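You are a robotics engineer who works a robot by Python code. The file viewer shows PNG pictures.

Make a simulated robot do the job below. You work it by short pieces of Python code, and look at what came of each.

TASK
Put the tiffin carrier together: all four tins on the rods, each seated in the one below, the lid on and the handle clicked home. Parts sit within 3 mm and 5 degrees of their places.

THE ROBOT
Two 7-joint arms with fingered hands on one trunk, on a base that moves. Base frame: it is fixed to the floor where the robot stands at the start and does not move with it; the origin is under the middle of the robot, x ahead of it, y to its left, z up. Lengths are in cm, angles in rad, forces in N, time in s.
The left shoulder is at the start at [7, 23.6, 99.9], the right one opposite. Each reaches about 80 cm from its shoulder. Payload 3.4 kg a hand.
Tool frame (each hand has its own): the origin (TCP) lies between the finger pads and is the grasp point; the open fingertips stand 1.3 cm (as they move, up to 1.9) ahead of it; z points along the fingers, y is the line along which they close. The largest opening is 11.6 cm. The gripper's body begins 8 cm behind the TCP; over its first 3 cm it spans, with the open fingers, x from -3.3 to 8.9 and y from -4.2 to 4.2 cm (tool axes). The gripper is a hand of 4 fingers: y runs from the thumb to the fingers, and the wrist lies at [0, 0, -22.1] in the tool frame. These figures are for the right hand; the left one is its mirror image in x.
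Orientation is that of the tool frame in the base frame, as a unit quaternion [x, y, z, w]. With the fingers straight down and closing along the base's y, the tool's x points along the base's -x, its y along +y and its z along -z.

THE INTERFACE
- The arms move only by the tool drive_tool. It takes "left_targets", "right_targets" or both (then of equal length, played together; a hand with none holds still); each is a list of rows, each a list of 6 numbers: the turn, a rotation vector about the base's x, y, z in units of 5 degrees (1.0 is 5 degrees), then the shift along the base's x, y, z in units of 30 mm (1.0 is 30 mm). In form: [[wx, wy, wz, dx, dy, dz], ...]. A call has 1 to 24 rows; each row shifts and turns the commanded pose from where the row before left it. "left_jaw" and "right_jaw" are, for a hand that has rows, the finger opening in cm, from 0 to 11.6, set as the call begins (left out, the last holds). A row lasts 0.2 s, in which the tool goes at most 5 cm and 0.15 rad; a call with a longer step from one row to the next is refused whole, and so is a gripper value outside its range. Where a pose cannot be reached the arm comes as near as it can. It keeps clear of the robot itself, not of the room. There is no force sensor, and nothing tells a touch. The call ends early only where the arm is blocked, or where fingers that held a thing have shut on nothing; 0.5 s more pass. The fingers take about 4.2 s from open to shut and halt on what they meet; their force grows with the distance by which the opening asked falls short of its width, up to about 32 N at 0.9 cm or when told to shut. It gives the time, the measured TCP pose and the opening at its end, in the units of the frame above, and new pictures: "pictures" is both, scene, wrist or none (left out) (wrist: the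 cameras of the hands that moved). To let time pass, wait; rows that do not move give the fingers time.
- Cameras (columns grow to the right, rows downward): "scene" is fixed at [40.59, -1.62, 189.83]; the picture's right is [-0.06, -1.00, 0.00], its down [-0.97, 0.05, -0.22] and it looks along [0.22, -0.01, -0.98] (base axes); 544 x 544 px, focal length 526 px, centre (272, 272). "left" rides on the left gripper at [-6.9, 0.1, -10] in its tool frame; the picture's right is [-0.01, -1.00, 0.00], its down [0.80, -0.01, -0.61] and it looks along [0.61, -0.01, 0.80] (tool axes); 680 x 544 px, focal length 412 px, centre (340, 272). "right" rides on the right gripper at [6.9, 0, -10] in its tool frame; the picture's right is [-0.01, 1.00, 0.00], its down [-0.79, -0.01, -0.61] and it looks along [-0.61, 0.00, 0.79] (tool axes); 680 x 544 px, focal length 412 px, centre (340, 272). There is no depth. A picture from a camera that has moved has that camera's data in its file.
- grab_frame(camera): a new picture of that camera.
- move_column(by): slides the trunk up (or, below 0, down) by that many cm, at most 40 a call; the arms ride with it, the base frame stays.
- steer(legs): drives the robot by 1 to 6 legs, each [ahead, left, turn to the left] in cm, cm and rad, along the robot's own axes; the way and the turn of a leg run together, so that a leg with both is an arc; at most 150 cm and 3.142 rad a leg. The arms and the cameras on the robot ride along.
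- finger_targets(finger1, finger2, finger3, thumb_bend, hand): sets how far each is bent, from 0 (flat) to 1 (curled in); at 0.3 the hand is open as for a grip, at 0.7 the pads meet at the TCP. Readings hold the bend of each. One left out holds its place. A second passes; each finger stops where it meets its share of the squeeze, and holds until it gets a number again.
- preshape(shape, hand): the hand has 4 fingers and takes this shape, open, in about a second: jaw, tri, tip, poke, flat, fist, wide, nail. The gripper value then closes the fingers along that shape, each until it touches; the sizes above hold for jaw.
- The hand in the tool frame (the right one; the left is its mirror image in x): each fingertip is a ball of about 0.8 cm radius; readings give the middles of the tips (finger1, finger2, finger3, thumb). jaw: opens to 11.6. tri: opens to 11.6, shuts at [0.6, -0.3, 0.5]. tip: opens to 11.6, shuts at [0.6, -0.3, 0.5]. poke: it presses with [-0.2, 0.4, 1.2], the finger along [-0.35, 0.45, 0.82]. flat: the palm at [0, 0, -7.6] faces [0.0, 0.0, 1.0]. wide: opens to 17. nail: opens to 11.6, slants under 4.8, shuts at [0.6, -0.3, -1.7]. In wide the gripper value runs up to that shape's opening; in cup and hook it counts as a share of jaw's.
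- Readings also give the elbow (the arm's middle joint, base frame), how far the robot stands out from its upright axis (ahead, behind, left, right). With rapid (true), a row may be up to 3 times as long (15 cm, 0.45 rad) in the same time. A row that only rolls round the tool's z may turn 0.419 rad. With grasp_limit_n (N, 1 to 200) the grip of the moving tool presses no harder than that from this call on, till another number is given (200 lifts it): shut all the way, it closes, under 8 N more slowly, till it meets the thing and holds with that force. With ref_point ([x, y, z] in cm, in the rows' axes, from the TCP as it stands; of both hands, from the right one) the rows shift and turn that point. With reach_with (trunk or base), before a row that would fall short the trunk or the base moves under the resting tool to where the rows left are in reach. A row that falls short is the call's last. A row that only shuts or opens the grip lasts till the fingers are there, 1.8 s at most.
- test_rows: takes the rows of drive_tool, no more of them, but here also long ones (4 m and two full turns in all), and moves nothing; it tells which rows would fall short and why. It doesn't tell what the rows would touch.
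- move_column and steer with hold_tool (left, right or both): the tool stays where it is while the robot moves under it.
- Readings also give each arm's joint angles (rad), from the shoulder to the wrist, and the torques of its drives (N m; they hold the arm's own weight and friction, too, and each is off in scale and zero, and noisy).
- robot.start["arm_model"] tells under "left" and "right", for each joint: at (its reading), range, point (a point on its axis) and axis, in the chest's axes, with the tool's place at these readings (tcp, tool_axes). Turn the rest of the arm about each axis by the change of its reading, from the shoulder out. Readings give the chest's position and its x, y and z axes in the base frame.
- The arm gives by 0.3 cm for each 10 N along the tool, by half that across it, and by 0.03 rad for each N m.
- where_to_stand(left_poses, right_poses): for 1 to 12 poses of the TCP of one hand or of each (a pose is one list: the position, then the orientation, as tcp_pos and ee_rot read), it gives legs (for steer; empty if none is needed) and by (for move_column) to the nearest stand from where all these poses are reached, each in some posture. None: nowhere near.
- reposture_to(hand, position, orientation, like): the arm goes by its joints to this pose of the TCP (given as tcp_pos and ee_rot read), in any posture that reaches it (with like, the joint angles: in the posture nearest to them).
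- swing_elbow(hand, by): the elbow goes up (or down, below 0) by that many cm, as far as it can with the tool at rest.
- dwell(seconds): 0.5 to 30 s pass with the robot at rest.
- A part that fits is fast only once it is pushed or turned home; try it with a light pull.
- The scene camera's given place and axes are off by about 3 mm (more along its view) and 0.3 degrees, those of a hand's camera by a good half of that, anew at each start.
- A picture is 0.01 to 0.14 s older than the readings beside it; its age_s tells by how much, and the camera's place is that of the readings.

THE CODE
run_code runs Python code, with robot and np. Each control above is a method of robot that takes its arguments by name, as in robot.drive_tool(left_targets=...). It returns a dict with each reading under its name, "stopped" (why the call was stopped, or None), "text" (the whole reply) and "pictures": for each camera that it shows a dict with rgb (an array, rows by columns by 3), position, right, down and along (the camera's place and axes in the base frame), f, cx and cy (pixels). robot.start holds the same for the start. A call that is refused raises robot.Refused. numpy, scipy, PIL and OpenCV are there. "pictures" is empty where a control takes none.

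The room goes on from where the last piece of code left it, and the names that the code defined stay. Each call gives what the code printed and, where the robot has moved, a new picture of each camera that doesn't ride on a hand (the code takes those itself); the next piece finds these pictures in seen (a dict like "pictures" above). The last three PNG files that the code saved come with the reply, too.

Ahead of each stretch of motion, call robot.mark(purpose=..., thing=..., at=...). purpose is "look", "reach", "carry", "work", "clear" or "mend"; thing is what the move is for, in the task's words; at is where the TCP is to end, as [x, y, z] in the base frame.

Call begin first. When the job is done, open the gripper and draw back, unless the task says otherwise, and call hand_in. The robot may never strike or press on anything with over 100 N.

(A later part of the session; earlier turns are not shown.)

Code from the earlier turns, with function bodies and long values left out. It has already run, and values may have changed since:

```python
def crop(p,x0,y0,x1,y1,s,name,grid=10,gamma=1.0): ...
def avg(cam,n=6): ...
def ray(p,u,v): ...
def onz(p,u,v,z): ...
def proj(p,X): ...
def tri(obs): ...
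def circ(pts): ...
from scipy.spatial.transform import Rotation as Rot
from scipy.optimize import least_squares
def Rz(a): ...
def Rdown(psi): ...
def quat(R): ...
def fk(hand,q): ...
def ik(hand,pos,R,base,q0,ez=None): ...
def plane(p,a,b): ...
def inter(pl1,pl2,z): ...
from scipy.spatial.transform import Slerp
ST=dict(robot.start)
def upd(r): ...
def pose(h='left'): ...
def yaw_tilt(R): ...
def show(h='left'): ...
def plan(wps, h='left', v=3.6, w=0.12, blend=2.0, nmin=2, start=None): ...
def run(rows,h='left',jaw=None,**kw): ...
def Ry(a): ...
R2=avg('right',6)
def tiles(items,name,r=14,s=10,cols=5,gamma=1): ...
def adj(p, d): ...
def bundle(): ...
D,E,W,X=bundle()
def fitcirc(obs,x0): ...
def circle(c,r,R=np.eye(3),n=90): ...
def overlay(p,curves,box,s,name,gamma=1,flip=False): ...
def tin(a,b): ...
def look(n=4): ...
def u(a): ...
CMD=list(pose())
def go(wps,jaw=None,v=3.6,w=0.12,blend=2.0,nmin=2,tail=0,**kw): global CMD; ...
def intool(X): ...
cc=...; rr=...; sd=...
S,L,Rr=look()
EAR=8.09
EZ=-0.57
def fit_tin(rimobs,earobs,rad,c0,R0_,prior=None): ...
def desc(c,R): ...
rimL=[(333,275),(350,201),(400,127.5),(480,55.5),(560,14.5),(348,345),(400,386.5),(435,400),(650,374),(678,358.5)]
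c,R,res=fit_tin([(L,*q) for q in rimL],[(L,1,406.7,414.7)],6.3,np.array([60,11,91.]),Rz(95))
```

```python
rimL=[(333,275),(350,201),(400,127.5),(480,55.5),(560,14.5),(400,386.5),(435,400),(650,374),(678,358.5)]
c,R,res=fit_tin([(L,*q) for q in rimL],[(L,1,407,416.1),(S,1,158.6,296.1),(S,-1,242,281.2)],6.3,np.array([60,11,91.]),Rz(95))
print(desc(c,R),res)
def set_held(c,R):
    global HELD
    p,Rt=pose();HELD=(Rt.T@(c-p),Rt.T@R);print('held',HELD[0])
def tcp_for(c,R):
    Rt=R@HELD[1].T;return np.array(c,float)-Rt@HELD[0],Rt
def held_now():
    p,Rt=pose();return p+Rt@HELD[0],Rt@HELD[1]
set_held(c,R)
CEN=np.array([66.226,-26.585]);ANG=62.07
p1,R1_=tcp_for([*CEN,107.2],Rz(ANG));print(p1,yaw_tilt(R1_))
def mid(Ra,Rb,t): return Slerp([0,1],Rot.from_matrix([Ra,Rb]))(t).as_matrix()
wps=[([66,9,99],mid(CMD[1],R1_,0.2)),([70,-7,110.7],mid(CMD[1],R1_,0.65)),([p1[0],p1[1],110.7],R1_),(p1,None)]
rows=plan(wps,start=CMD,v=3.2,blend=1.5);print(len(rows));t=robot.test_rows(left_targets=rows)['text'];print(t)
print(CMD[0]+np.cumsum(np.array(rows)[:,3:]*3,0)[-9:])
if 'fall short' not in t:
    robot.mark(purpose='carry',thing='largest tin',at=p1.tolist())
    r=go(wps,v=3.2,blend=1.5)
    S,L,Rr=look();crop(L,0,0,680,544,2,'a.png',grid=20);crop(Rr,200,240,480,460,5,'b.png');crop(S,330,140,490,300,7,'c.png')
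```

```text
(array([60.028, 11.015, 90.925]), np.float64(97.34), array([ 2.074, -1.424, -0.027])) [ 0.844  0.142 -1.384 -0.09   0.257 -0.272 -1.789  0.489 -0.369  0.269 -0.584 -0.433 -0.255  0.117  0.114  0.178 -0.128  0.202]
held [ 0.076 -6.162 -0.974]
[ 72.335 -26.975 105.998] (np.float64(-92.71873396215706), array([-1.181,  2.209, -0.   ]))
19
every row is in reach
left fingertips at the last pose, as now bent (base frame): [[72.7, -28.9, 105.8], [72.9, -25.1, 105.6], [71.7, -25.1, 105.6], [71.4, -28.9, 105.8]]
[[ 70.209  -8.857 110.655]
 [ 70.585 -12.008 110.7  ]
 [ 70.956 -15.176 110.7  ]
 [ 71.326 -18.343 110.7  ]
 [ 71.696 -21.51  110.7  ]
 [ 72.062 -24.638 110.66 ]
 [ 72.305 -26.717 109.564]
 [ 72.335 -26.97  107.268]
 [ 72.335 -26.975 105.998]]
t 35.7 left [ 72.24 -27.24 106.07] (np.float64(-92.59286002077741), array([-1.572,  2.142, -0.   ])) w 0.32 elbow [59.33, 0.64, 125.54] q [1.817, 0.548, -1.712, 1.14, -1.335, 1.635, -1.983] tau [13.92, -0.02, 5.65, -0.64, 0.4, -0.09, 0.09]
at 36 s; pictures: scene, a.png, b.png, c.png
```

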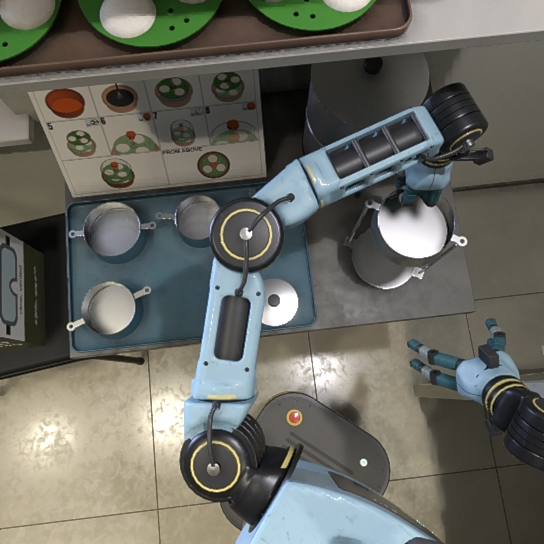

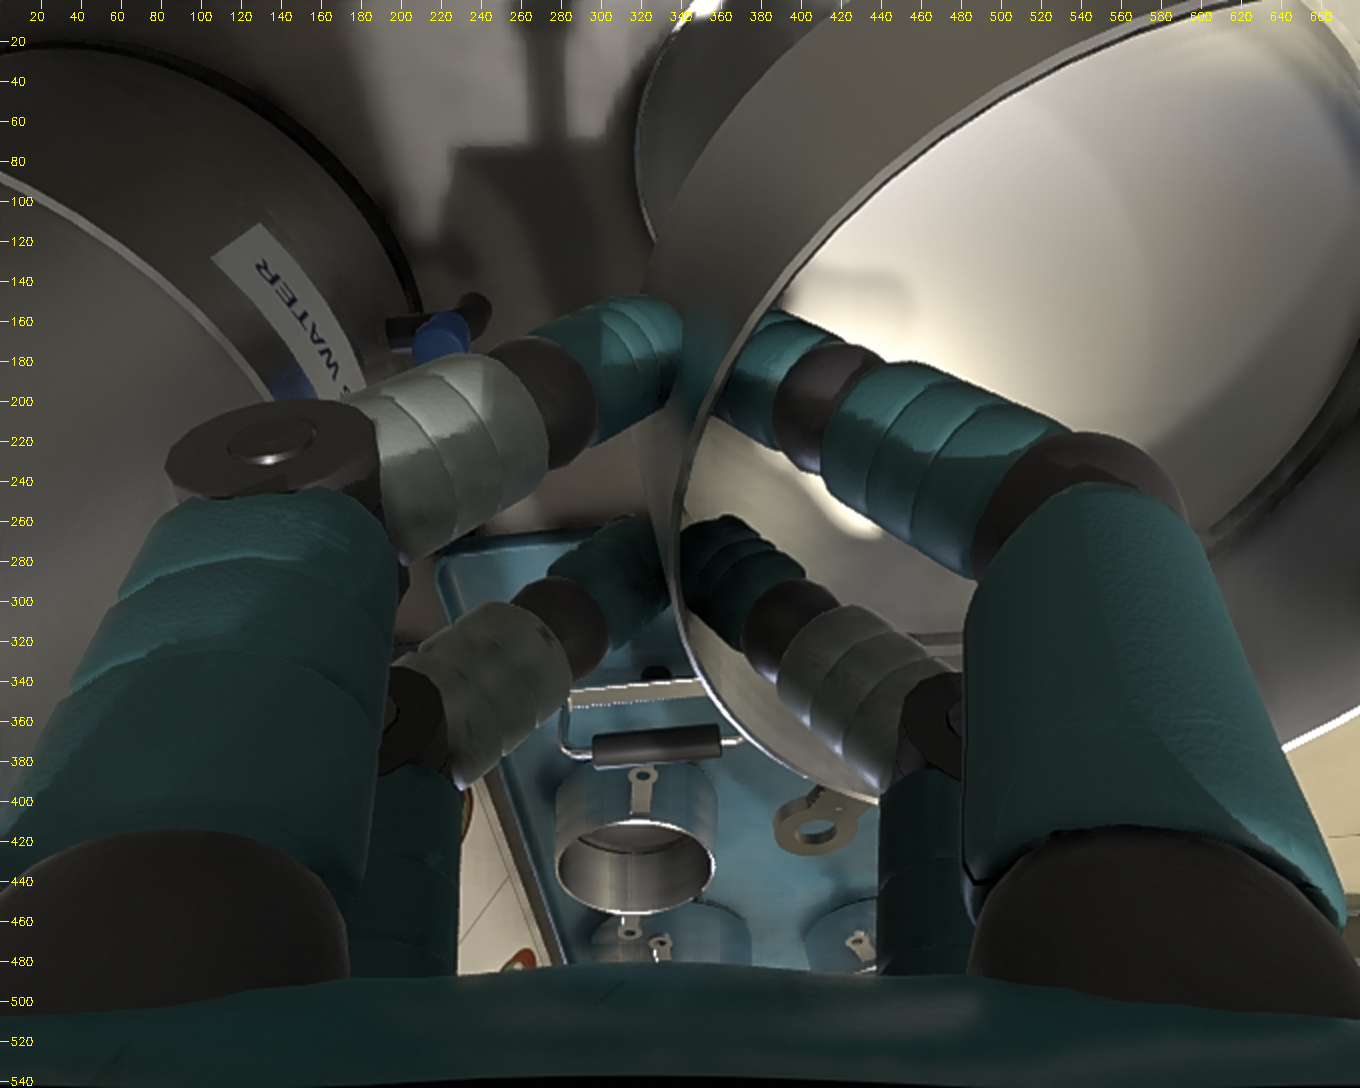

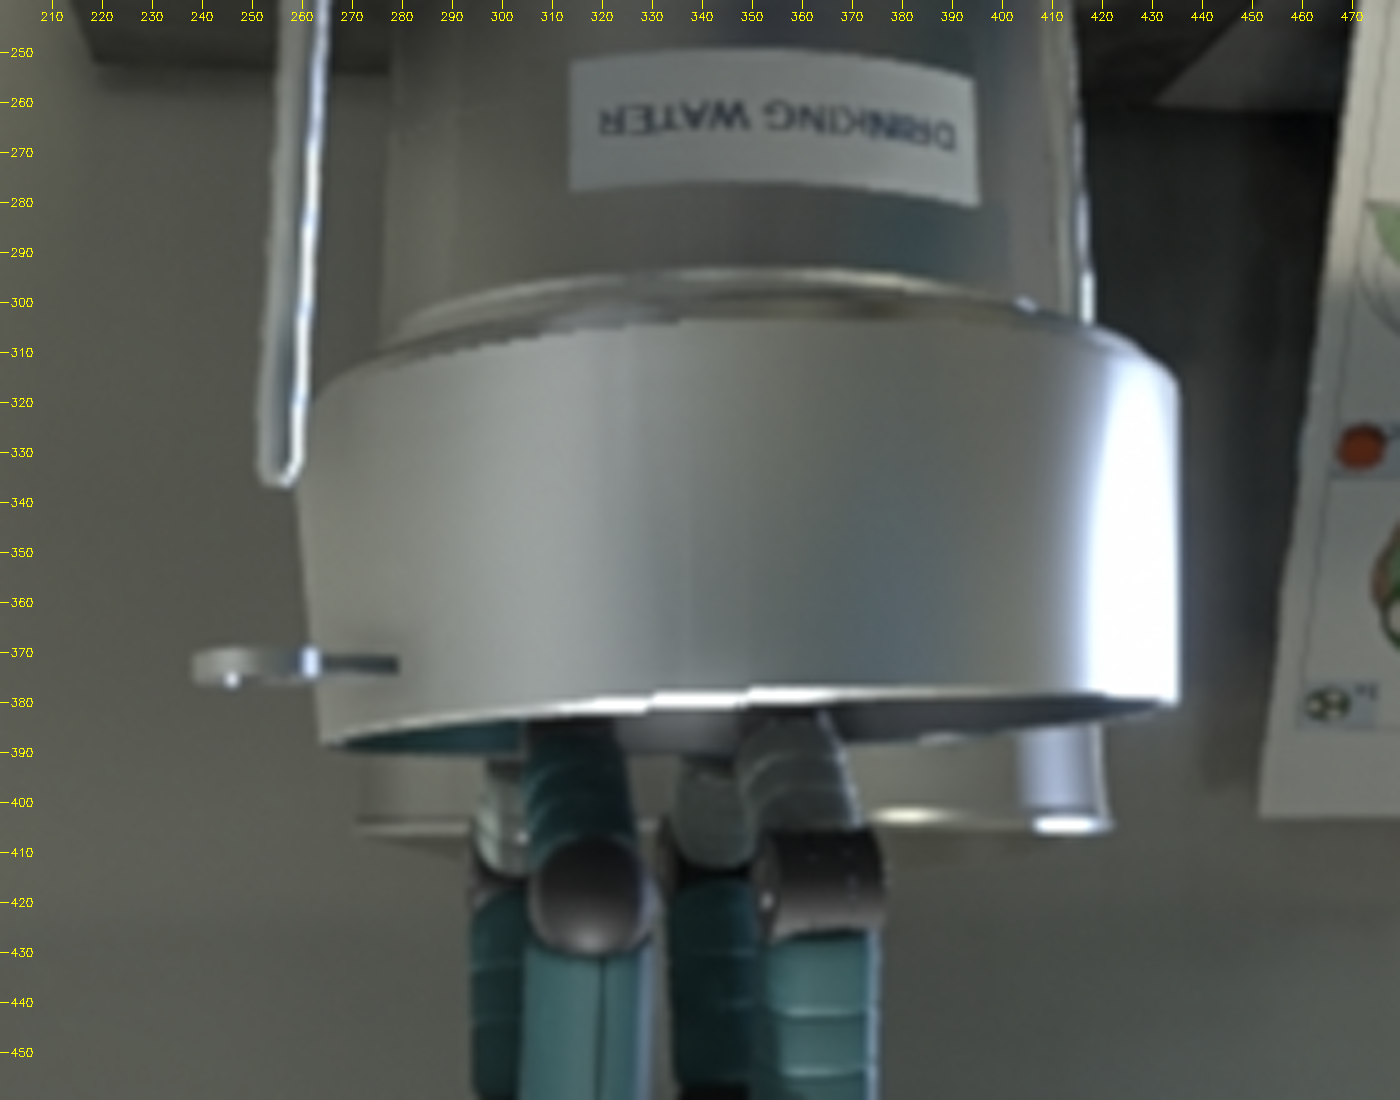

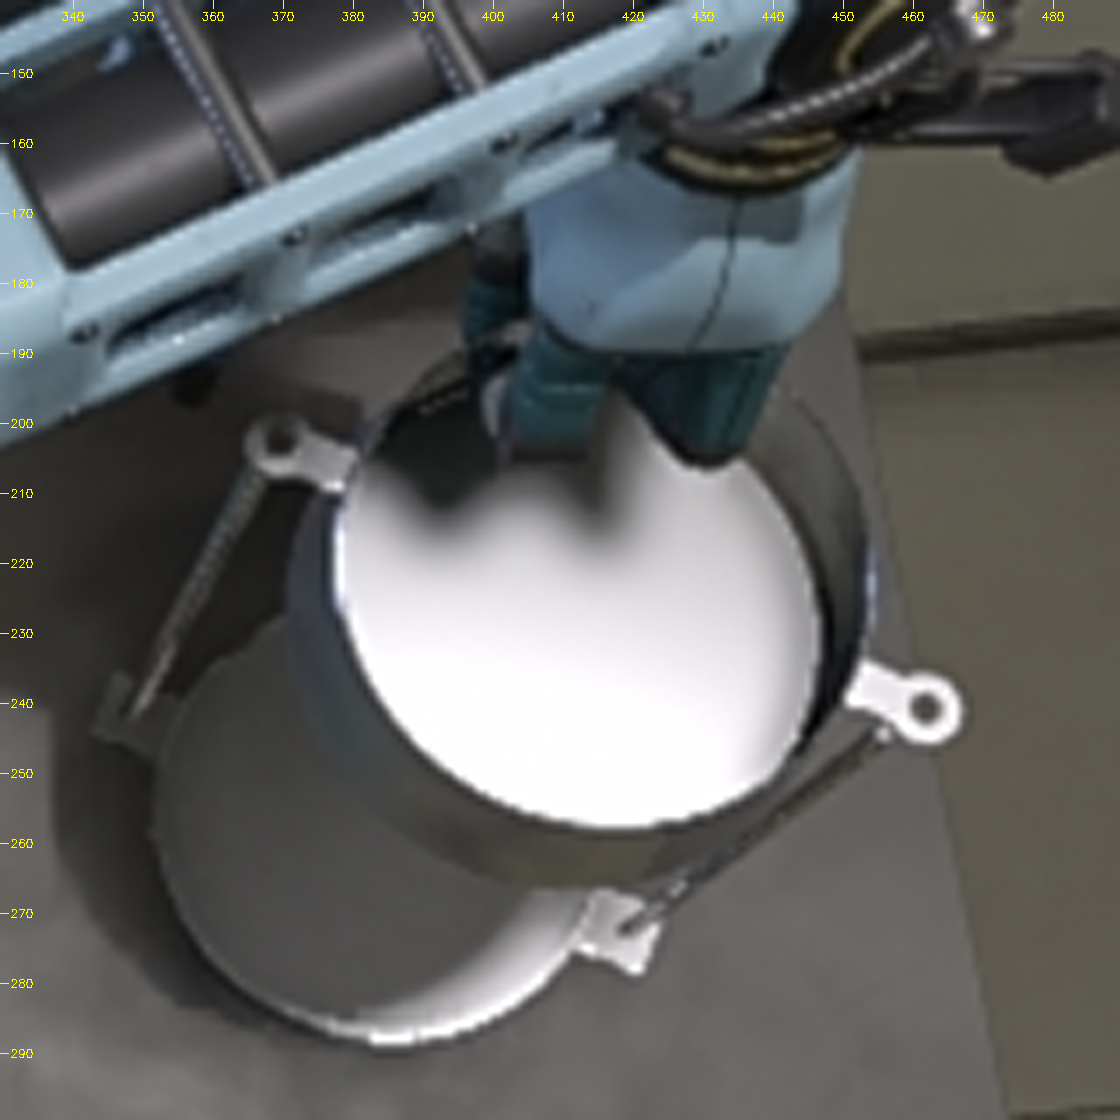

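```python
def cdist(p,c,R,rad,u_,v_,z0=0):
    pts=circle(c+R@[0,0,z0],rad,R,361);q=proj(p,pts);a=q[:-1];b=q[1:];t=b-a;w=np.array([u_,v_])-a
    s_=np.clip((w*t).sum(1)/(t*t).sum(1),0,1);dd=np.linalg.norm(w-t*s_[:,None],axis=1);i=dd.argmin()
    z=(pts[i]-p['position'])@p['along']
    return dd[i]*np.sign(t[i,0]*w[i,1]-t[i,1]*w[i,0])*z/p['f']
def fit_tin(rimobs,earobs,rad,c0,R0_,free=False):
    def un(x): return c0+x[:3],Rot.from_rotvec(x[3:6]).as_matrix()@R0_
    def f(x):
        c,R=un(x);res=[cdist(p,c,R,rad+x[6],u_,v_)/0.05 for p,u_,v_ in rimobs]
        for p,s_,u_,v_ in earobs:
            Xw=c+R@[s_*EAR,0,EZ+x[7]];z=(Xw-p['position'])@p['along'];res+=list((proj(p,Xw)-[u_,v_])*z/p['f']/0.04)
        return np.r_[res,x[3:6]/0.1,x[6:8]/(0.3 if free else 0.01)]
    s=least_squares(f,np.zeros(8),loss='soft_l1');c,R=un(s.x)
    if free: print('rad,ez',rad+s.x[6],EZ+s.x[7])
    return c,R,s.fun
RF,RN=X['farTop'],X['nearTop']
print('rod proj',proj(Rr,RN),proj(S,RN),proj(L,RF))
tiles([(S,369.5,202.6),(S,461.8,240.7),(L,407.3,414.5),(Rr,250.8,375.3),(Rr,*proj(Rr,RN)),(L,*proj(L,RF)),(L,*proj(L,X['DearR'])),(S,*proj(S,RN))],'b.png',cols=4,r=24,s=8,gamma=0.7)
rimR=[(Rr,263.5,388),(Rr,435.5,379),(Rr,345,377.8),(Rr,400,376.4),(Rr,300,381.5),(Rr,295,390.5),(Rr,400,385.5)]
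rimS=[(S,454.8,224),(S,376.8,220),(S,418,258.3)]
rimL=[(L,*q) for q in [(333,275),(350,201),(400,127.5),(480,55),(560,14),(400,386.5),(435,400),(650,371),(678,356)]]
eo=[(S,1,369.5,202.6),(S,-1,461.8,240.7),(Rr,-1,250.8,375.3)]
for ro,e in [(rimR+rimS,eo),(rimR+rimS+rimL,eo+[(L,1,407.3,414.5)]),(rimL,[(L,1,407.3,414.5)])]:
    c,R,res=fit_tin(ro,e,6.3,held_now()[0]+[0,0,.3],Rot.from_euler('x',-3,degrees=True).as_matrix()@Rz(62),free=len(e)>1);print(desc(c,R),res.round(1),c+R@[EAR,0,EZ]-RF,c+R@[-EAR,0,EZ]-RN)
```

```text
rod proj [257.708 335.443] [455.881 244.092] [397.333 374.075]
rad,ez 6.362614161888921 -0.5487831707090369
(array([ 66.057, -26.655, 107.408]), np.float64(62.41), array([-2.013, -1.105,  0.021])) [ 2.  -1.1  0.5  0.2 -0.1  0.2 -0.3 -2.1  0.5 -0.2  0.1 -0.1  0.9 -0.5  4.6 -0.4  0.2 -0.2  0.1  0.2  0.1] [-0.201 -0.067  2.156] [-0.115 -0.113  2.521]
rad,ez 6.402168192764933 -0.558351061869497
(array([ 66.122, -26.706, 107.358]), np.float64(62.2), array([-2.431, -0.962,  0.029])) [ 0.3 -0.3  0.  -0.8 -0.3  0.9  1.7 -3.6  0.2  0.2 -0.1  0.6  0.1  1.1  0.7 -1.1 -1.1 -0.1 -0.4  1.1 -1.3  1.7 -1.5  3.6 -0.3  0.9 -1.2  0.1 -0.2
  0.   0.3  0. ] [-0.112 -0.138  2.046] [-0.077 -0.153  2.532]
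(array([ 66.203, -26.807, 107.399]), np.float64(62.39), array([-1.743, -0.669,  0.015])) [ 0.2  0.2 -0.7  0.2 -0.  -0.2 -0.4  0.1 -0.1  0.1 -0.3  0.2 -0.1  0.1 -0.1  0.1] [-0.056 -0.219  2.152] [ 0.024 -0.261  2.506]
at 36 s; pictures: b.png
```

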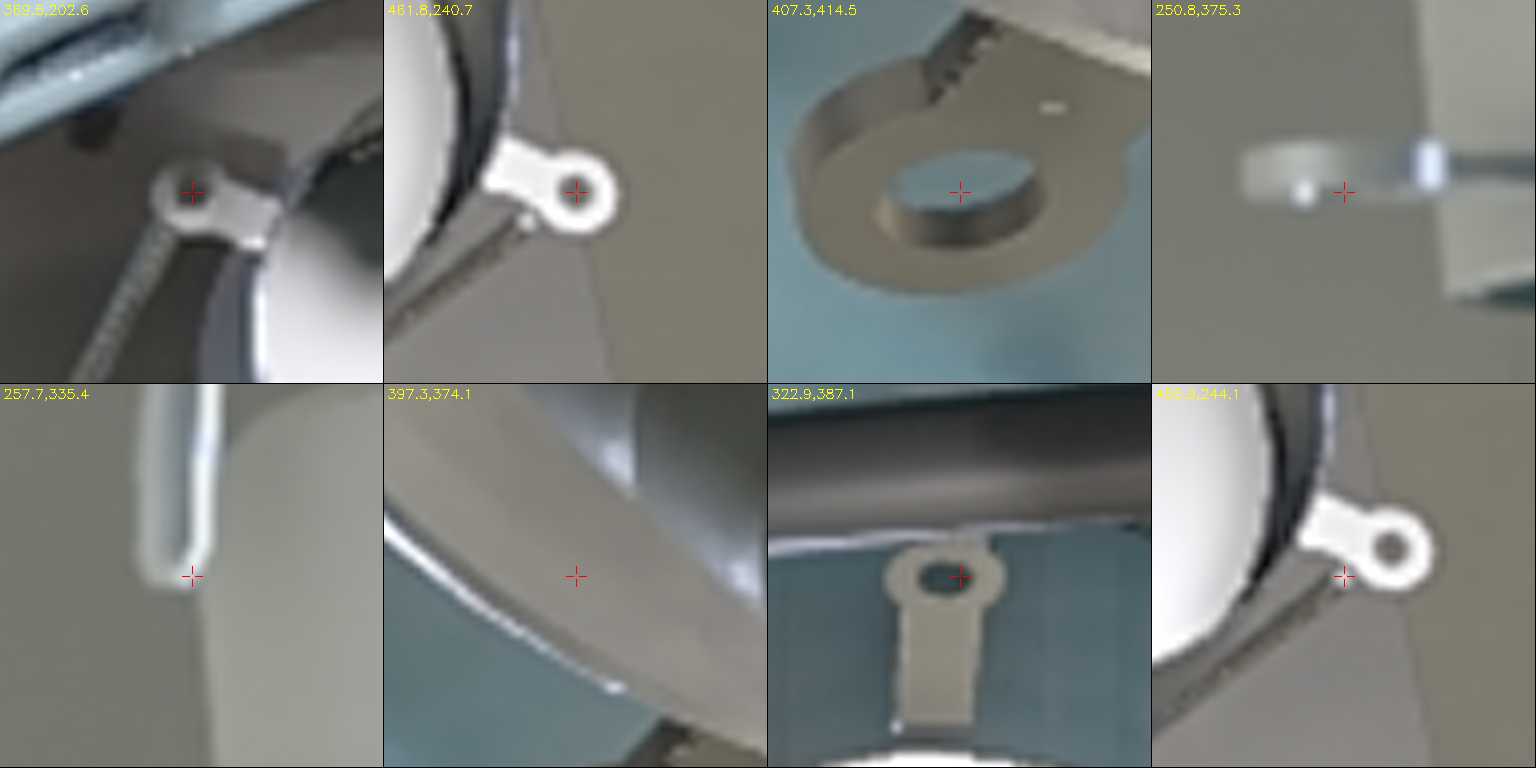

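```python
def shift(a,b,box):
    x0,y0,x1,y1=box;A=a['rgb'].mean(2).astype(np.float32);B=b['rgb'].mean(2).astype(np.float32)
    t=A[y0:y1,x0:x1];t=(t-t.mean())/t.std()
    from scipy.ndimage import map_coordinates
    yy,xx=np.mgrid[y0:y1,x0:x1].astype(float)
    def f(d):
        q=map_coordinates(B[y0-10:y1+10,x0-10:x1+10].astype(float),[yy-y0+10+d[1],xx-x0+10+d[0]],order=3);return ((q-q.mean())/q.std()-t).ravel()
    s=least_squares(f,[0.1,0.1],diff_step=1e-2,loss='soft_l1');return s.x,np.sqrt(np.mean(s.fun**2))
def anchorR(p,verbose=True):
    a,ea=shift(R2,p,(250,45,272,72));b,eb=shift(R2,p,(180,170,235,262));c_,ec=shift(R2,p,(445,330,515,410))
    if verbose:print('shifts foot',a,round(ea,2),'table',b,round(eb,2),'card',c_,round(ec,2))
    # far features give the turn, the near one the sideways shift
    far=(b+c_)/2;k=(a-far)/(1/35-1/62)/412 if ea<0.5 else np.zeros(2);rot=far-k*412/62
    q=adj(W['R2'],np.array([-k[0],-k[1],0,np.degrees(rot[1]/412),-np.degrees(rot[0]/412),0]));q['rgb']=p['rgb'];return q
Ra=anchorR(Rr);print(proj(Ra,RN),shift(R2,Rr,(245,310,259,345)),shift(R2,Rr,(248,260,272,300)))
def anchorRod(p,du,dv):
    q=adj(W['R2'],np.array([0,0,0,np.degrees(dv/412),-np.degrees((du+0.2)/430),0]));q['rgb']=p['rgb'];return q
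Rr=anchorRod(Rr,0.9,0);print(proj(Rr,RN))
rimR=[(Rr,*q[1:]) for q in rimR]
eo=[(S,1,369.4,202.3),(S,-1,461.7,240.7),(Rr,-1,250.8,375.3)]
for ro,e in [(rimR+rimS+rimL,eo+[(L,1,407.4,415.4)]),(rimR+rimS,eo)]:
    c,R,res=fit_tin(ro,e,6.3,held_now()[0]+[0,0,.3],Rot.from_euler('x',-3,degrees=True).as_matrix()@Rz(62),free=len(e)>1);print(desc(c,R),res.round(1),c+R@[EAR,0,EZ]-RF,c+R@[-EAR,0,EZ]-RN)
overlay(Rr,[circle(c,6.35,R),circle(c+R@[0,0,-4.6],6.8,R),circle(c+R@[-EAR,0,EZ],0.85,R,20)],(200,280,480,420),6,'a.png')
overlay(S,[circle(c,6.35,R),circle(c+R@[0,0,-4.6],6.8,R),circle(c+R@[-EAR,0,EZ],0.85,R,20),circle(c+R@[EAR,0,EZ],0.85,R,20)],(350,180,480,280),10,'b.png',gamma=.7)
```

```text
shifts foot [0.413 0.518] 0.31 table [0.312 0.019] 0.06 card [ 0.134 -0.072] 0.16
[254.763 337.021] (array([0.914, 0.205]), np.float64(0.14143088450303437)) (array([ 0.961, -1.589]), np.float64(0.1636762186747446))
[255.294 336.11 ]
rad,ez 6.38614126623328 -0.5164333188594518
(array([ 66.128, -26.682, 107.31 ]), np.float64(62.1), array([-1.967, -0.835,  0.02 ])) [ 0.1 -0.7  0.1  0.  -0.7  1.2  0.5 -2.2  0.1  0.4  0.1  0.6  0.   1.1  0.9 -1.  -1.1 -0.1 -0.3  1.1 -0.8  0.8 -0.8  0.5 -0.3  0.5 -0.7  0.2 -0.1
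  0.   0.3  0.2] [-0.093 -0.115  2.047] [-0.086 -0.119  2.434]
rad,ez 6.337748596726128 -0.527377876991742
(array([ 66.085, -26.64 , 107.34 ]), np.float64(62.2), array([-2.036, -1.098,  0.022])) [ 0.2 -0.6  0.3  0.1 -0.3  0.1 -0.3 -0.8  0.4  0.5  0.2  0.3  0.2 -0.2  1.4 -0.   0.2 -0.2  0.   0.1  0.1] [-0.147 -0.067  2.086] [-0.114 -0.084  2.456]
at 36 s; pictures: a.png, b.png
```

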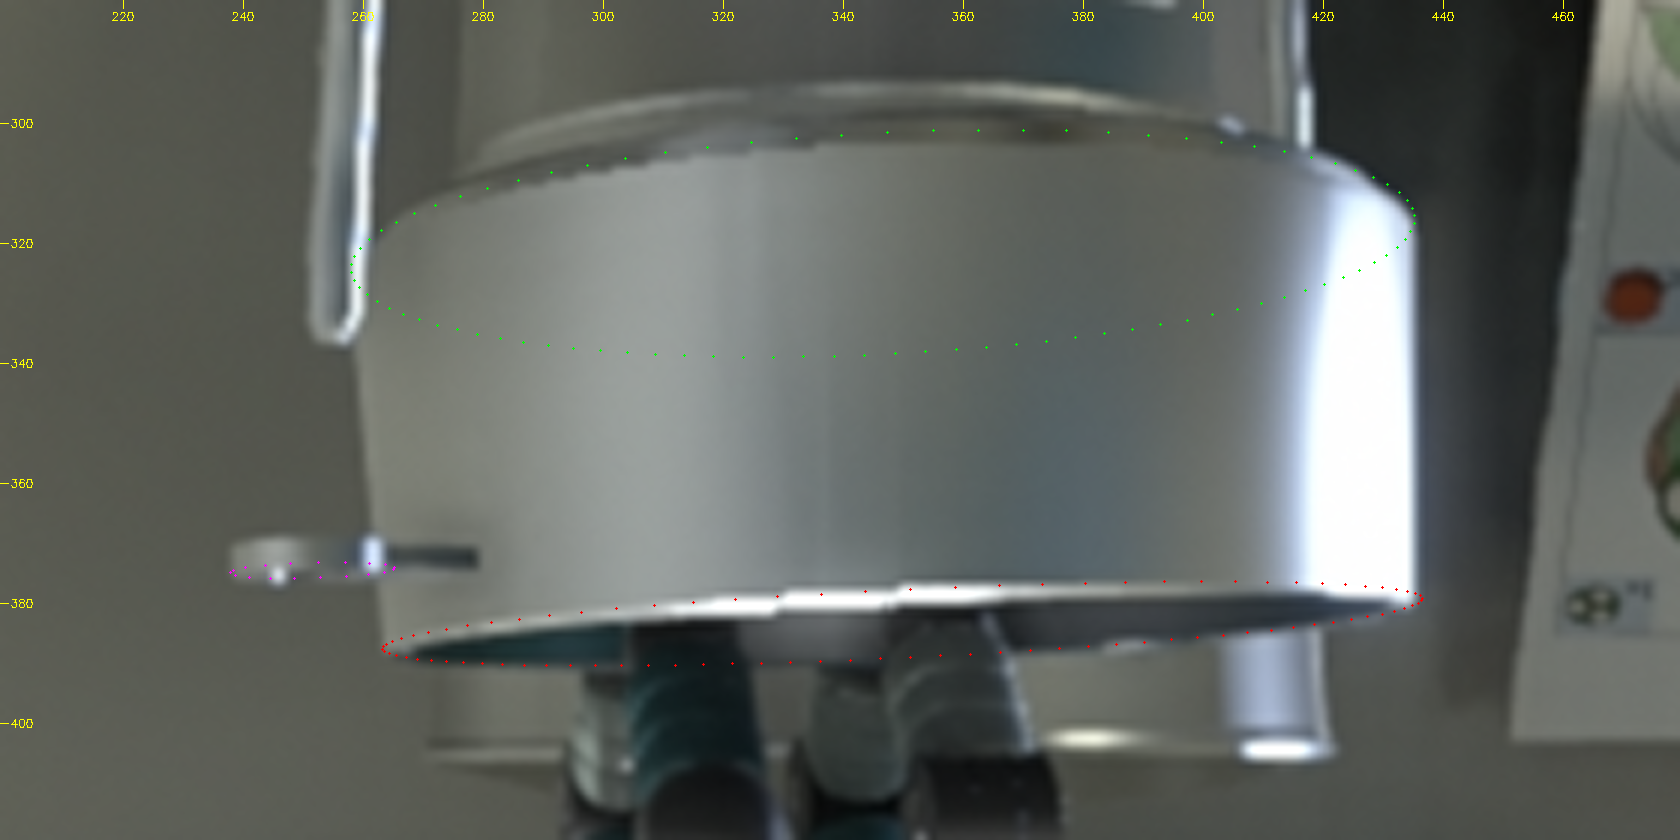

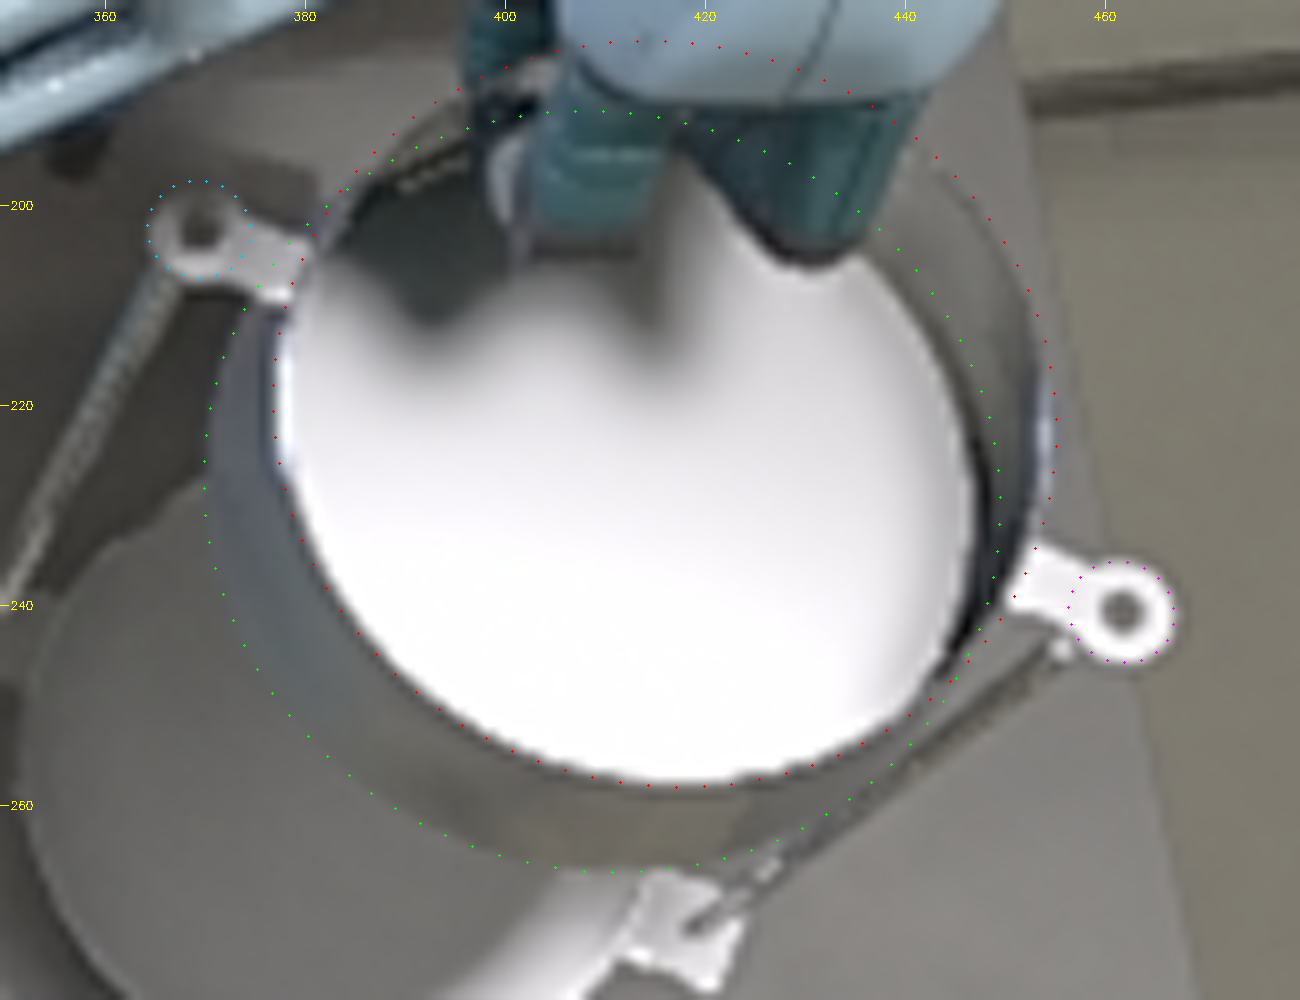

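```python
EZ=-0.53
def corrected(c,R,c_t,R_t):
    # command that takes the held thing from (c,R) to (c_t,R_t)
    p,Rt=pose();dR=R_t@R.T
    return CMD[0]+(np.array(c_t,float)+dR@(p-c)-p),dR@CMD[1]
c=np.array([66.1,-26.66,107.33]);R=Rot.from_rotvec(np.radians([-2,-0.95,0])).as_matrix()@Rz(62.15)
p1,R1_=corrected(c,R,[*CEN,105.8],Rz(ANG));print(p1,yaw_tilt(R1_))
robot.mark(purpose='carry',thing='largest tin',at=[p1[0],p1[1],85.8])
r=go([(p1,R1_)],v=0.8,nmin=4)
def views(g=0.75):
    global S,L,Rr
    S,L,Rr=look()
    crop(L,340,350,480,460,7,'a.png',gamma=g);crop(Rr,220,280,460,400,7,'b.png');crop(S,350,180,480,280,10,'c.png',gamma=g)
views()
```

```text
[ 72.439 -26.863 104.347] (np.float64(-92.7503742916606), array([0.822, 3.158, 0.   ]))
t 38.0 left [ 72.41 -26.85 104.42] (np.float64(-92.43085650089142), array([0.72 , 3.387, 0.   ])) w 0.32 elbow [58.99, 0.03, 124.87] q [1.785, 0.522, -1.724, 1.098, -1.337, 1.646, -2.002] tau [14.27, -0.23, 5.45, -1.15, 0.31, 0.17, 0.04]
at 38 s; pictures: scene, a.png, b.png, c.png
```

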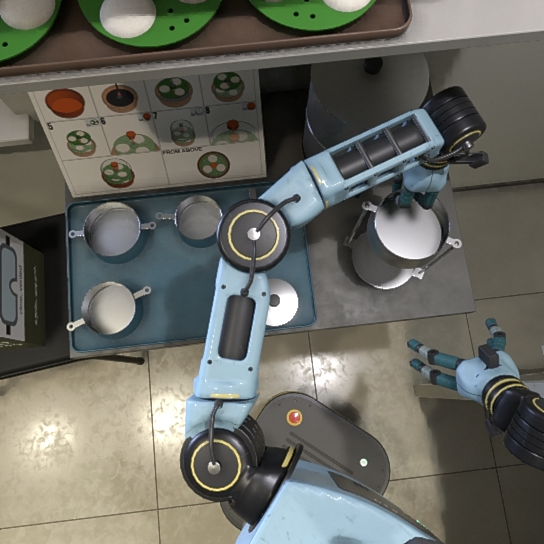

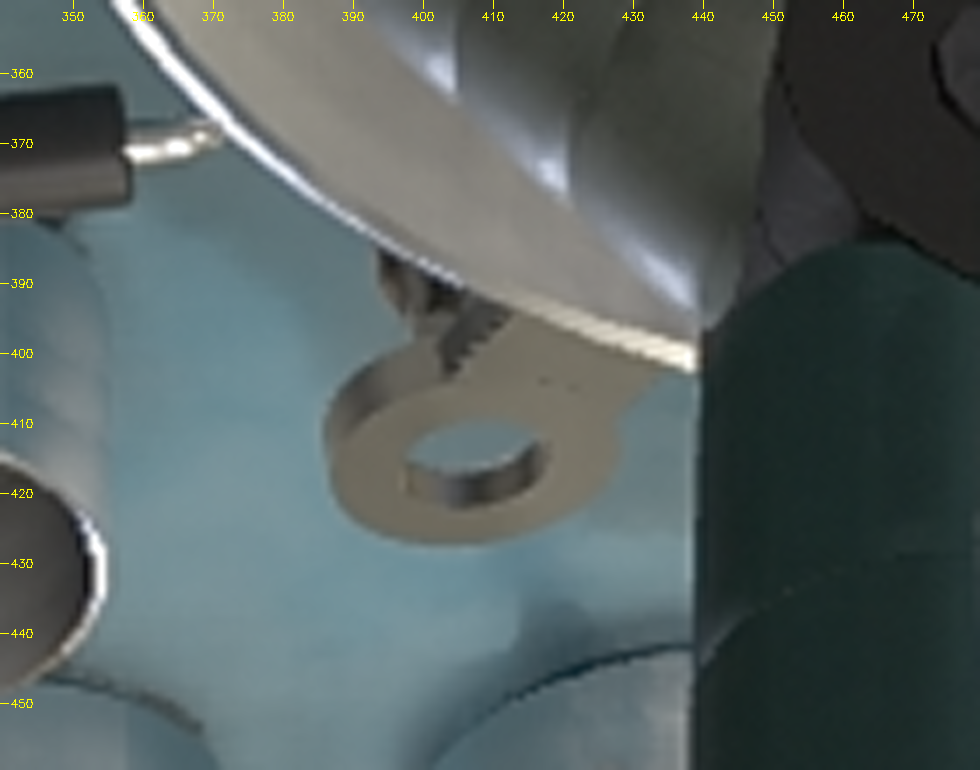

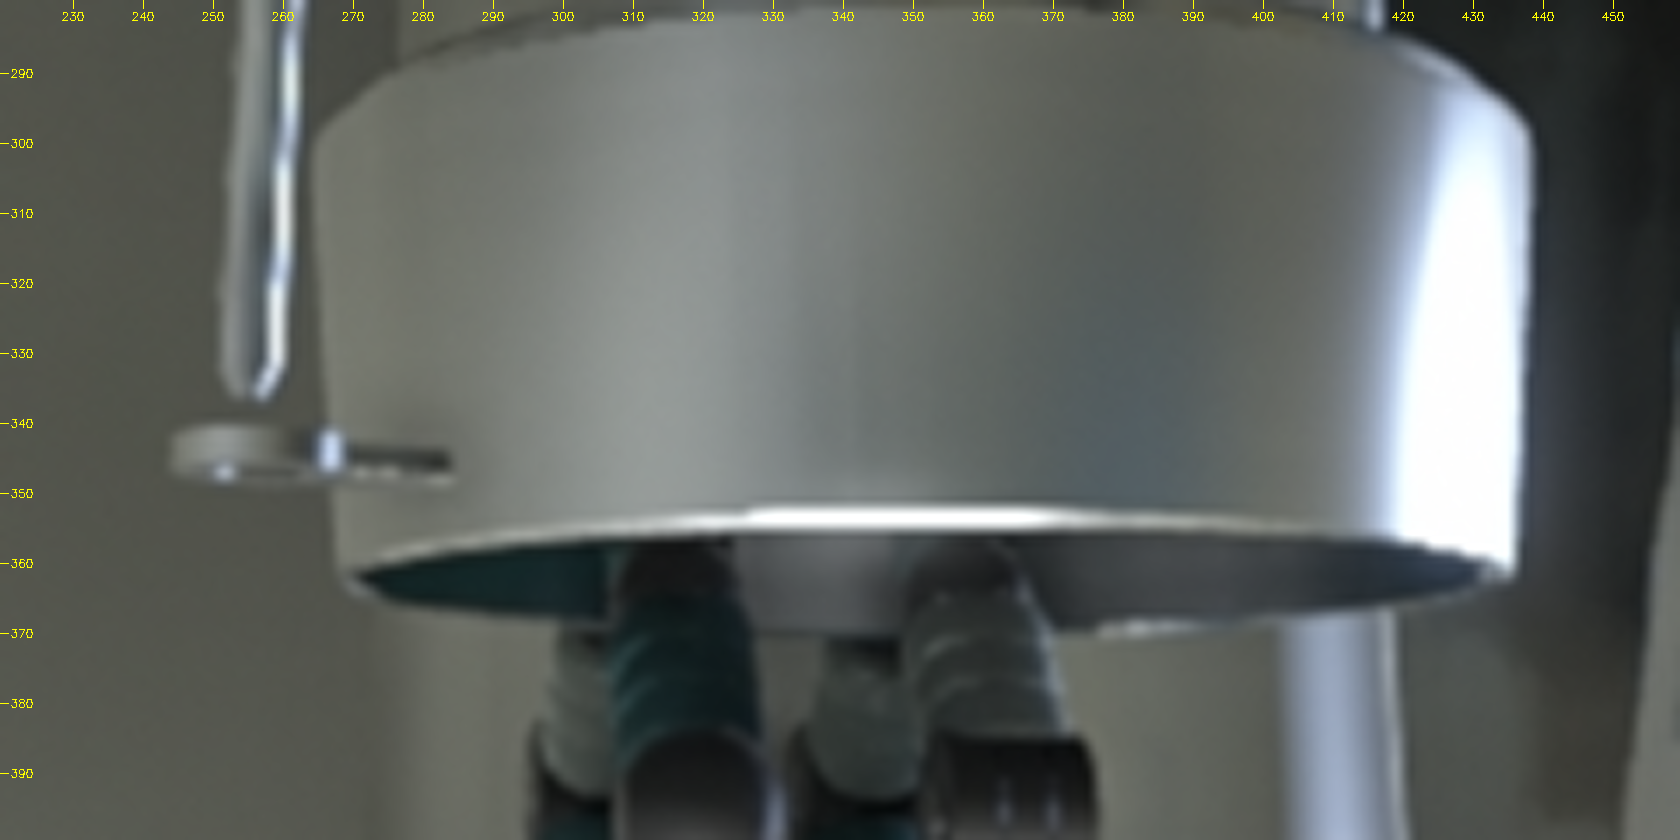

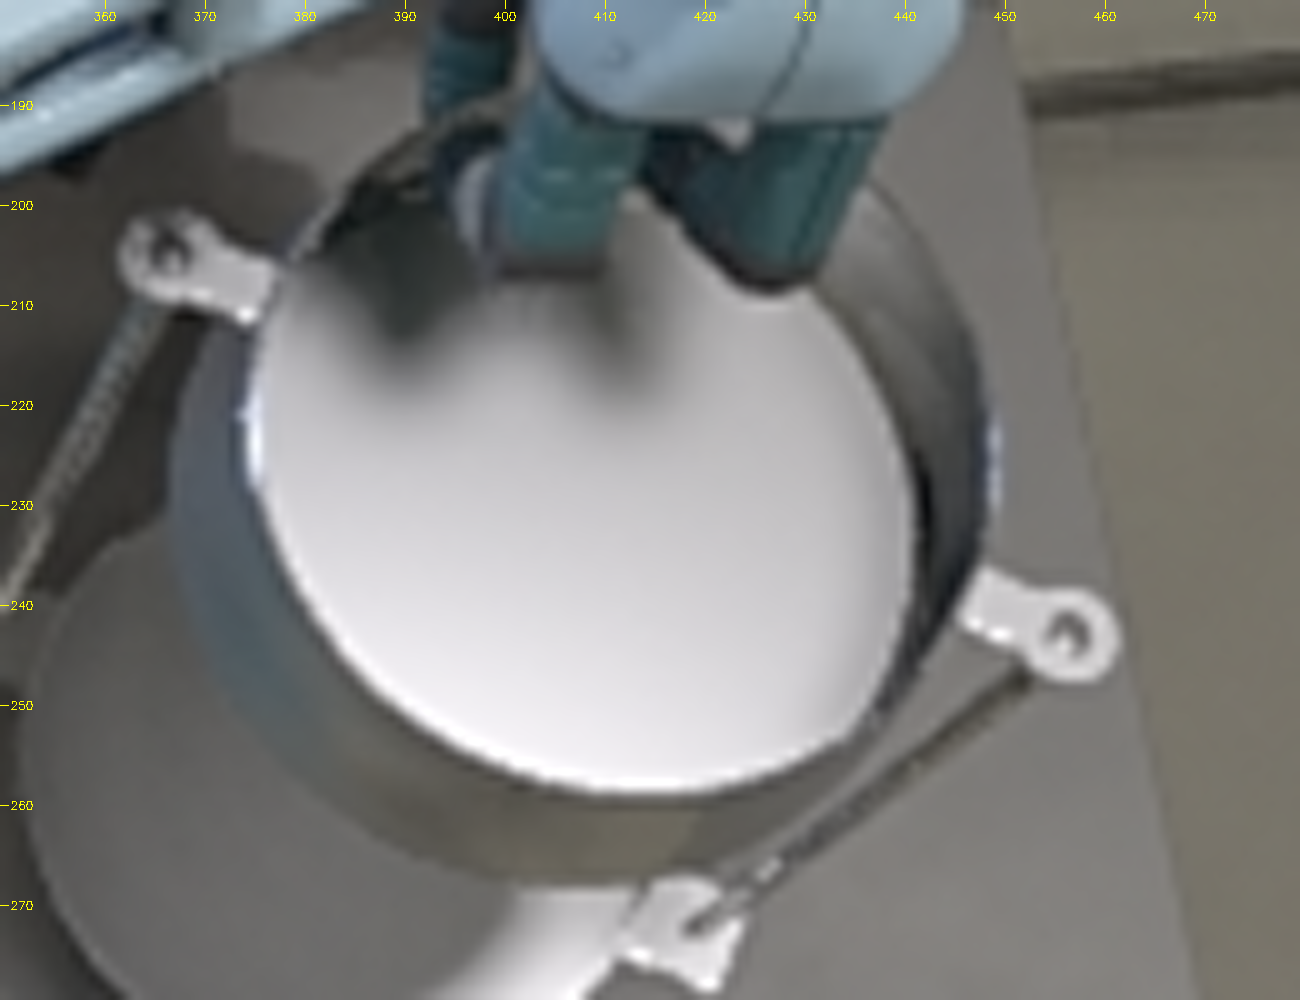

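```python
Ra=anchorRod(Rr,0.9,0)
en,_=tri([(S,456.4,242.9),(Ra,256.3,346.3)]);ef=onz(S,366.5,205.0,105.3);print(en-RN,ef-RF)
efL=onz(L,407.3,415.4,105.3);print(efL-RF,proj(L,[efL[0],efL[1],104.5]),proj(L,RF),onz(L,403,395,104.5)-RF)
p1=CMD[0]+[0.04,-0.12,0]
r=go([(p1+[0,0,-0.15],None),(p1+[0,0,-2.2],None)],v=0.45,blend=0.1)
views()
```

```text
[0.036 0.116 0.649] [-0.119  0.186  0.797]
[ 0.014 -0.128  0.797] [403.509 397.439] [403.664 399.396] [ 0.044 -0.292 -0.003]
t 39.9 left [ 72.49 -26.99 102.1 ] (np.float64(-92.43085650089142), array([0.72 , 3.387, 0.   ])) w 0.32 elbow [59.11, -0.11, 124.01] q [1.749, 0.525, -1.733, 1.105, -1.353, 1.606, -2.0] tau [13.96, -0.25, 5.49, -1.14, 0.25, 0.08, 0.03]
at 40 s; pictures: scene, a.png, b.png, c.png
```

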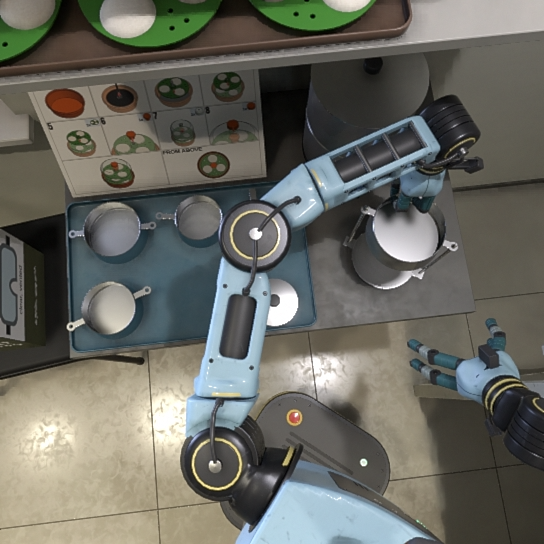

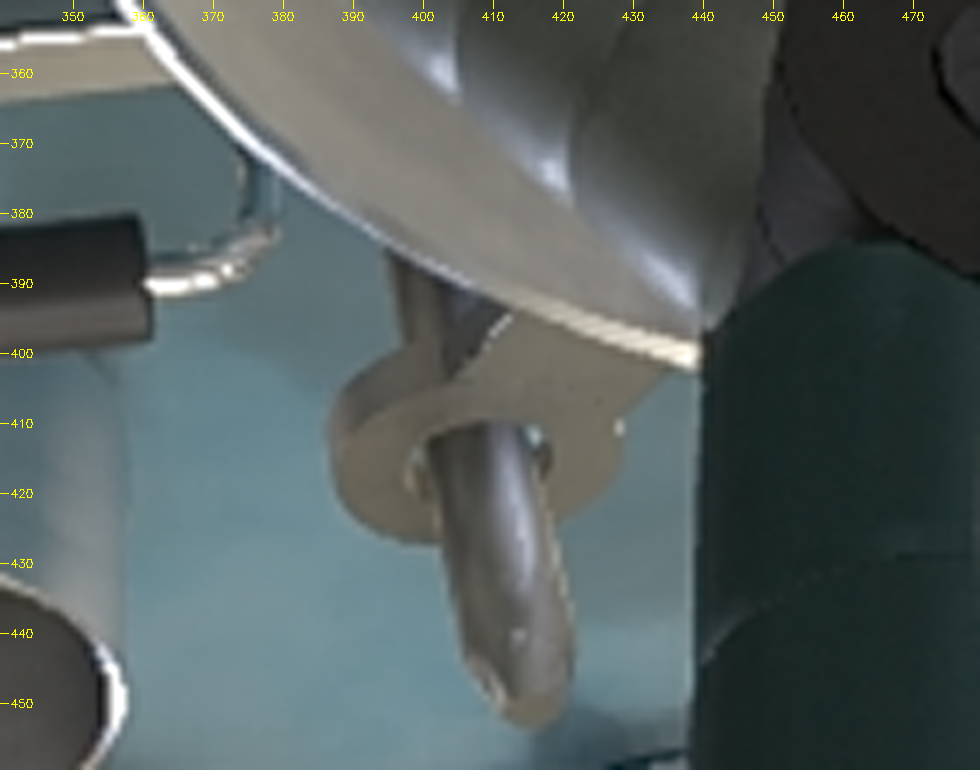

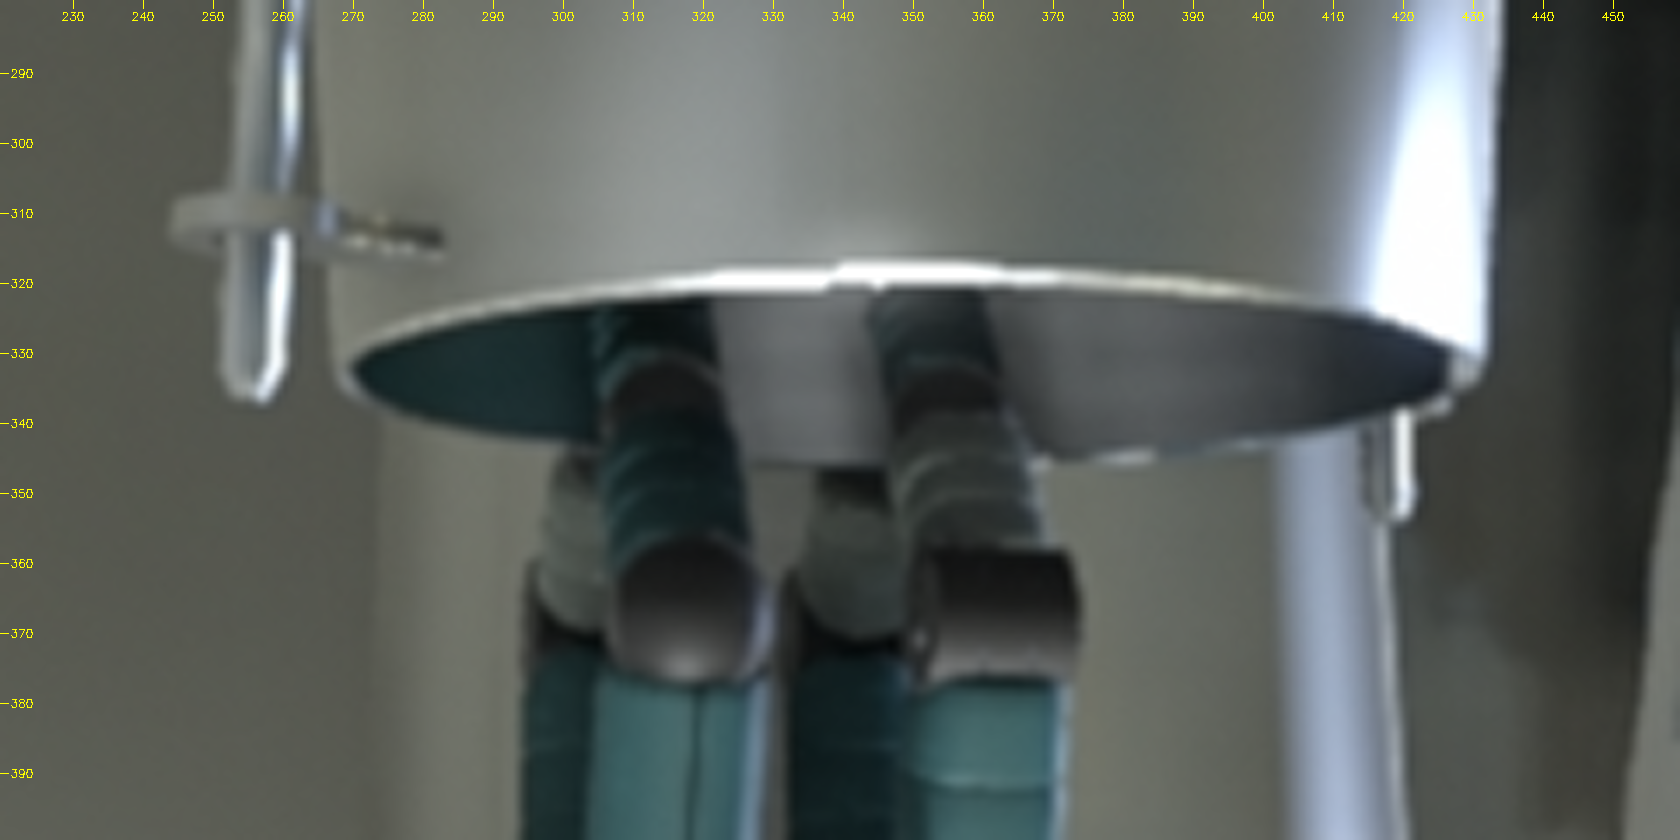

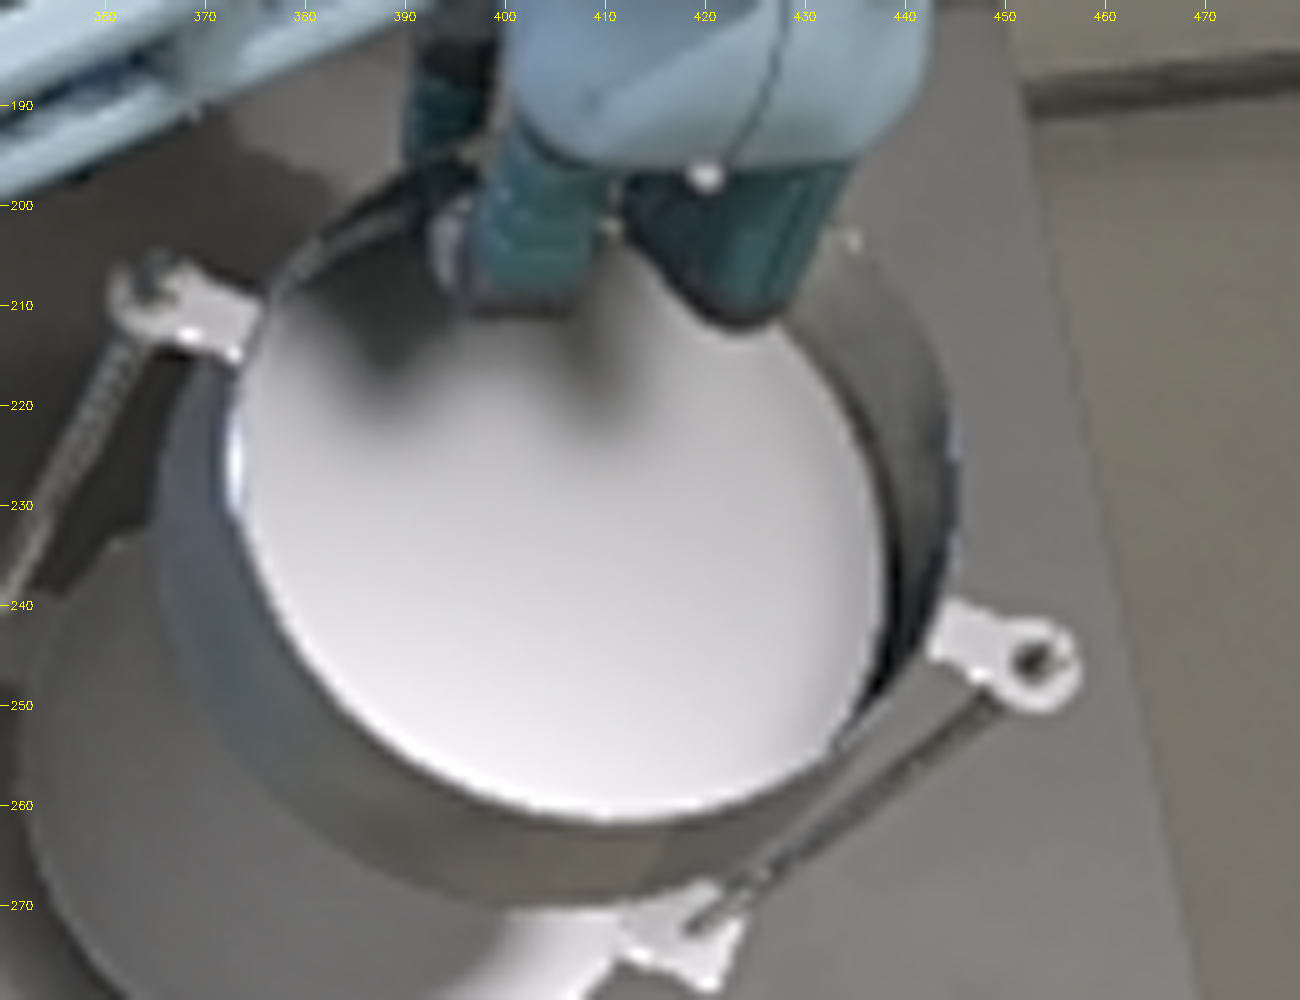

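```python
L_thr=L;p_thr=pose();CMD_A=[CMD[0].copy(),CMD[1].copy()]
r=go([([CMD[0][0],CMD[0][1],87.3],None)],v=1.3)
def views2(g=0.75):
    global S,L,Rr
    S,L,Rr=look()
    crop(L,0,0,680,544,1.5,'a.png',gamma=g,grid=40);crop(Rr,200,20,500,490,3,'b.png',grid=20);crop(S,330,170,480,300,8,'c.png',gamma=g)
views2()
```

```text
t 43.2 left [ 72.45 -27.01  87.18] (np.float64(-92.43085650089142), array([0.72 , 3.387, 0.   ])) w 0.32 elbow [59.3, -0.93, 117.44] q [1.489, 0.485, -1.791, 1.037, -1.452, 1.344, -2.03] tau [14.25, 0.31, 5.19, -0.67, 0.3, 0.05, 0.05]
at 43 s; pictures: scene, a.png, b.png, c.png
```

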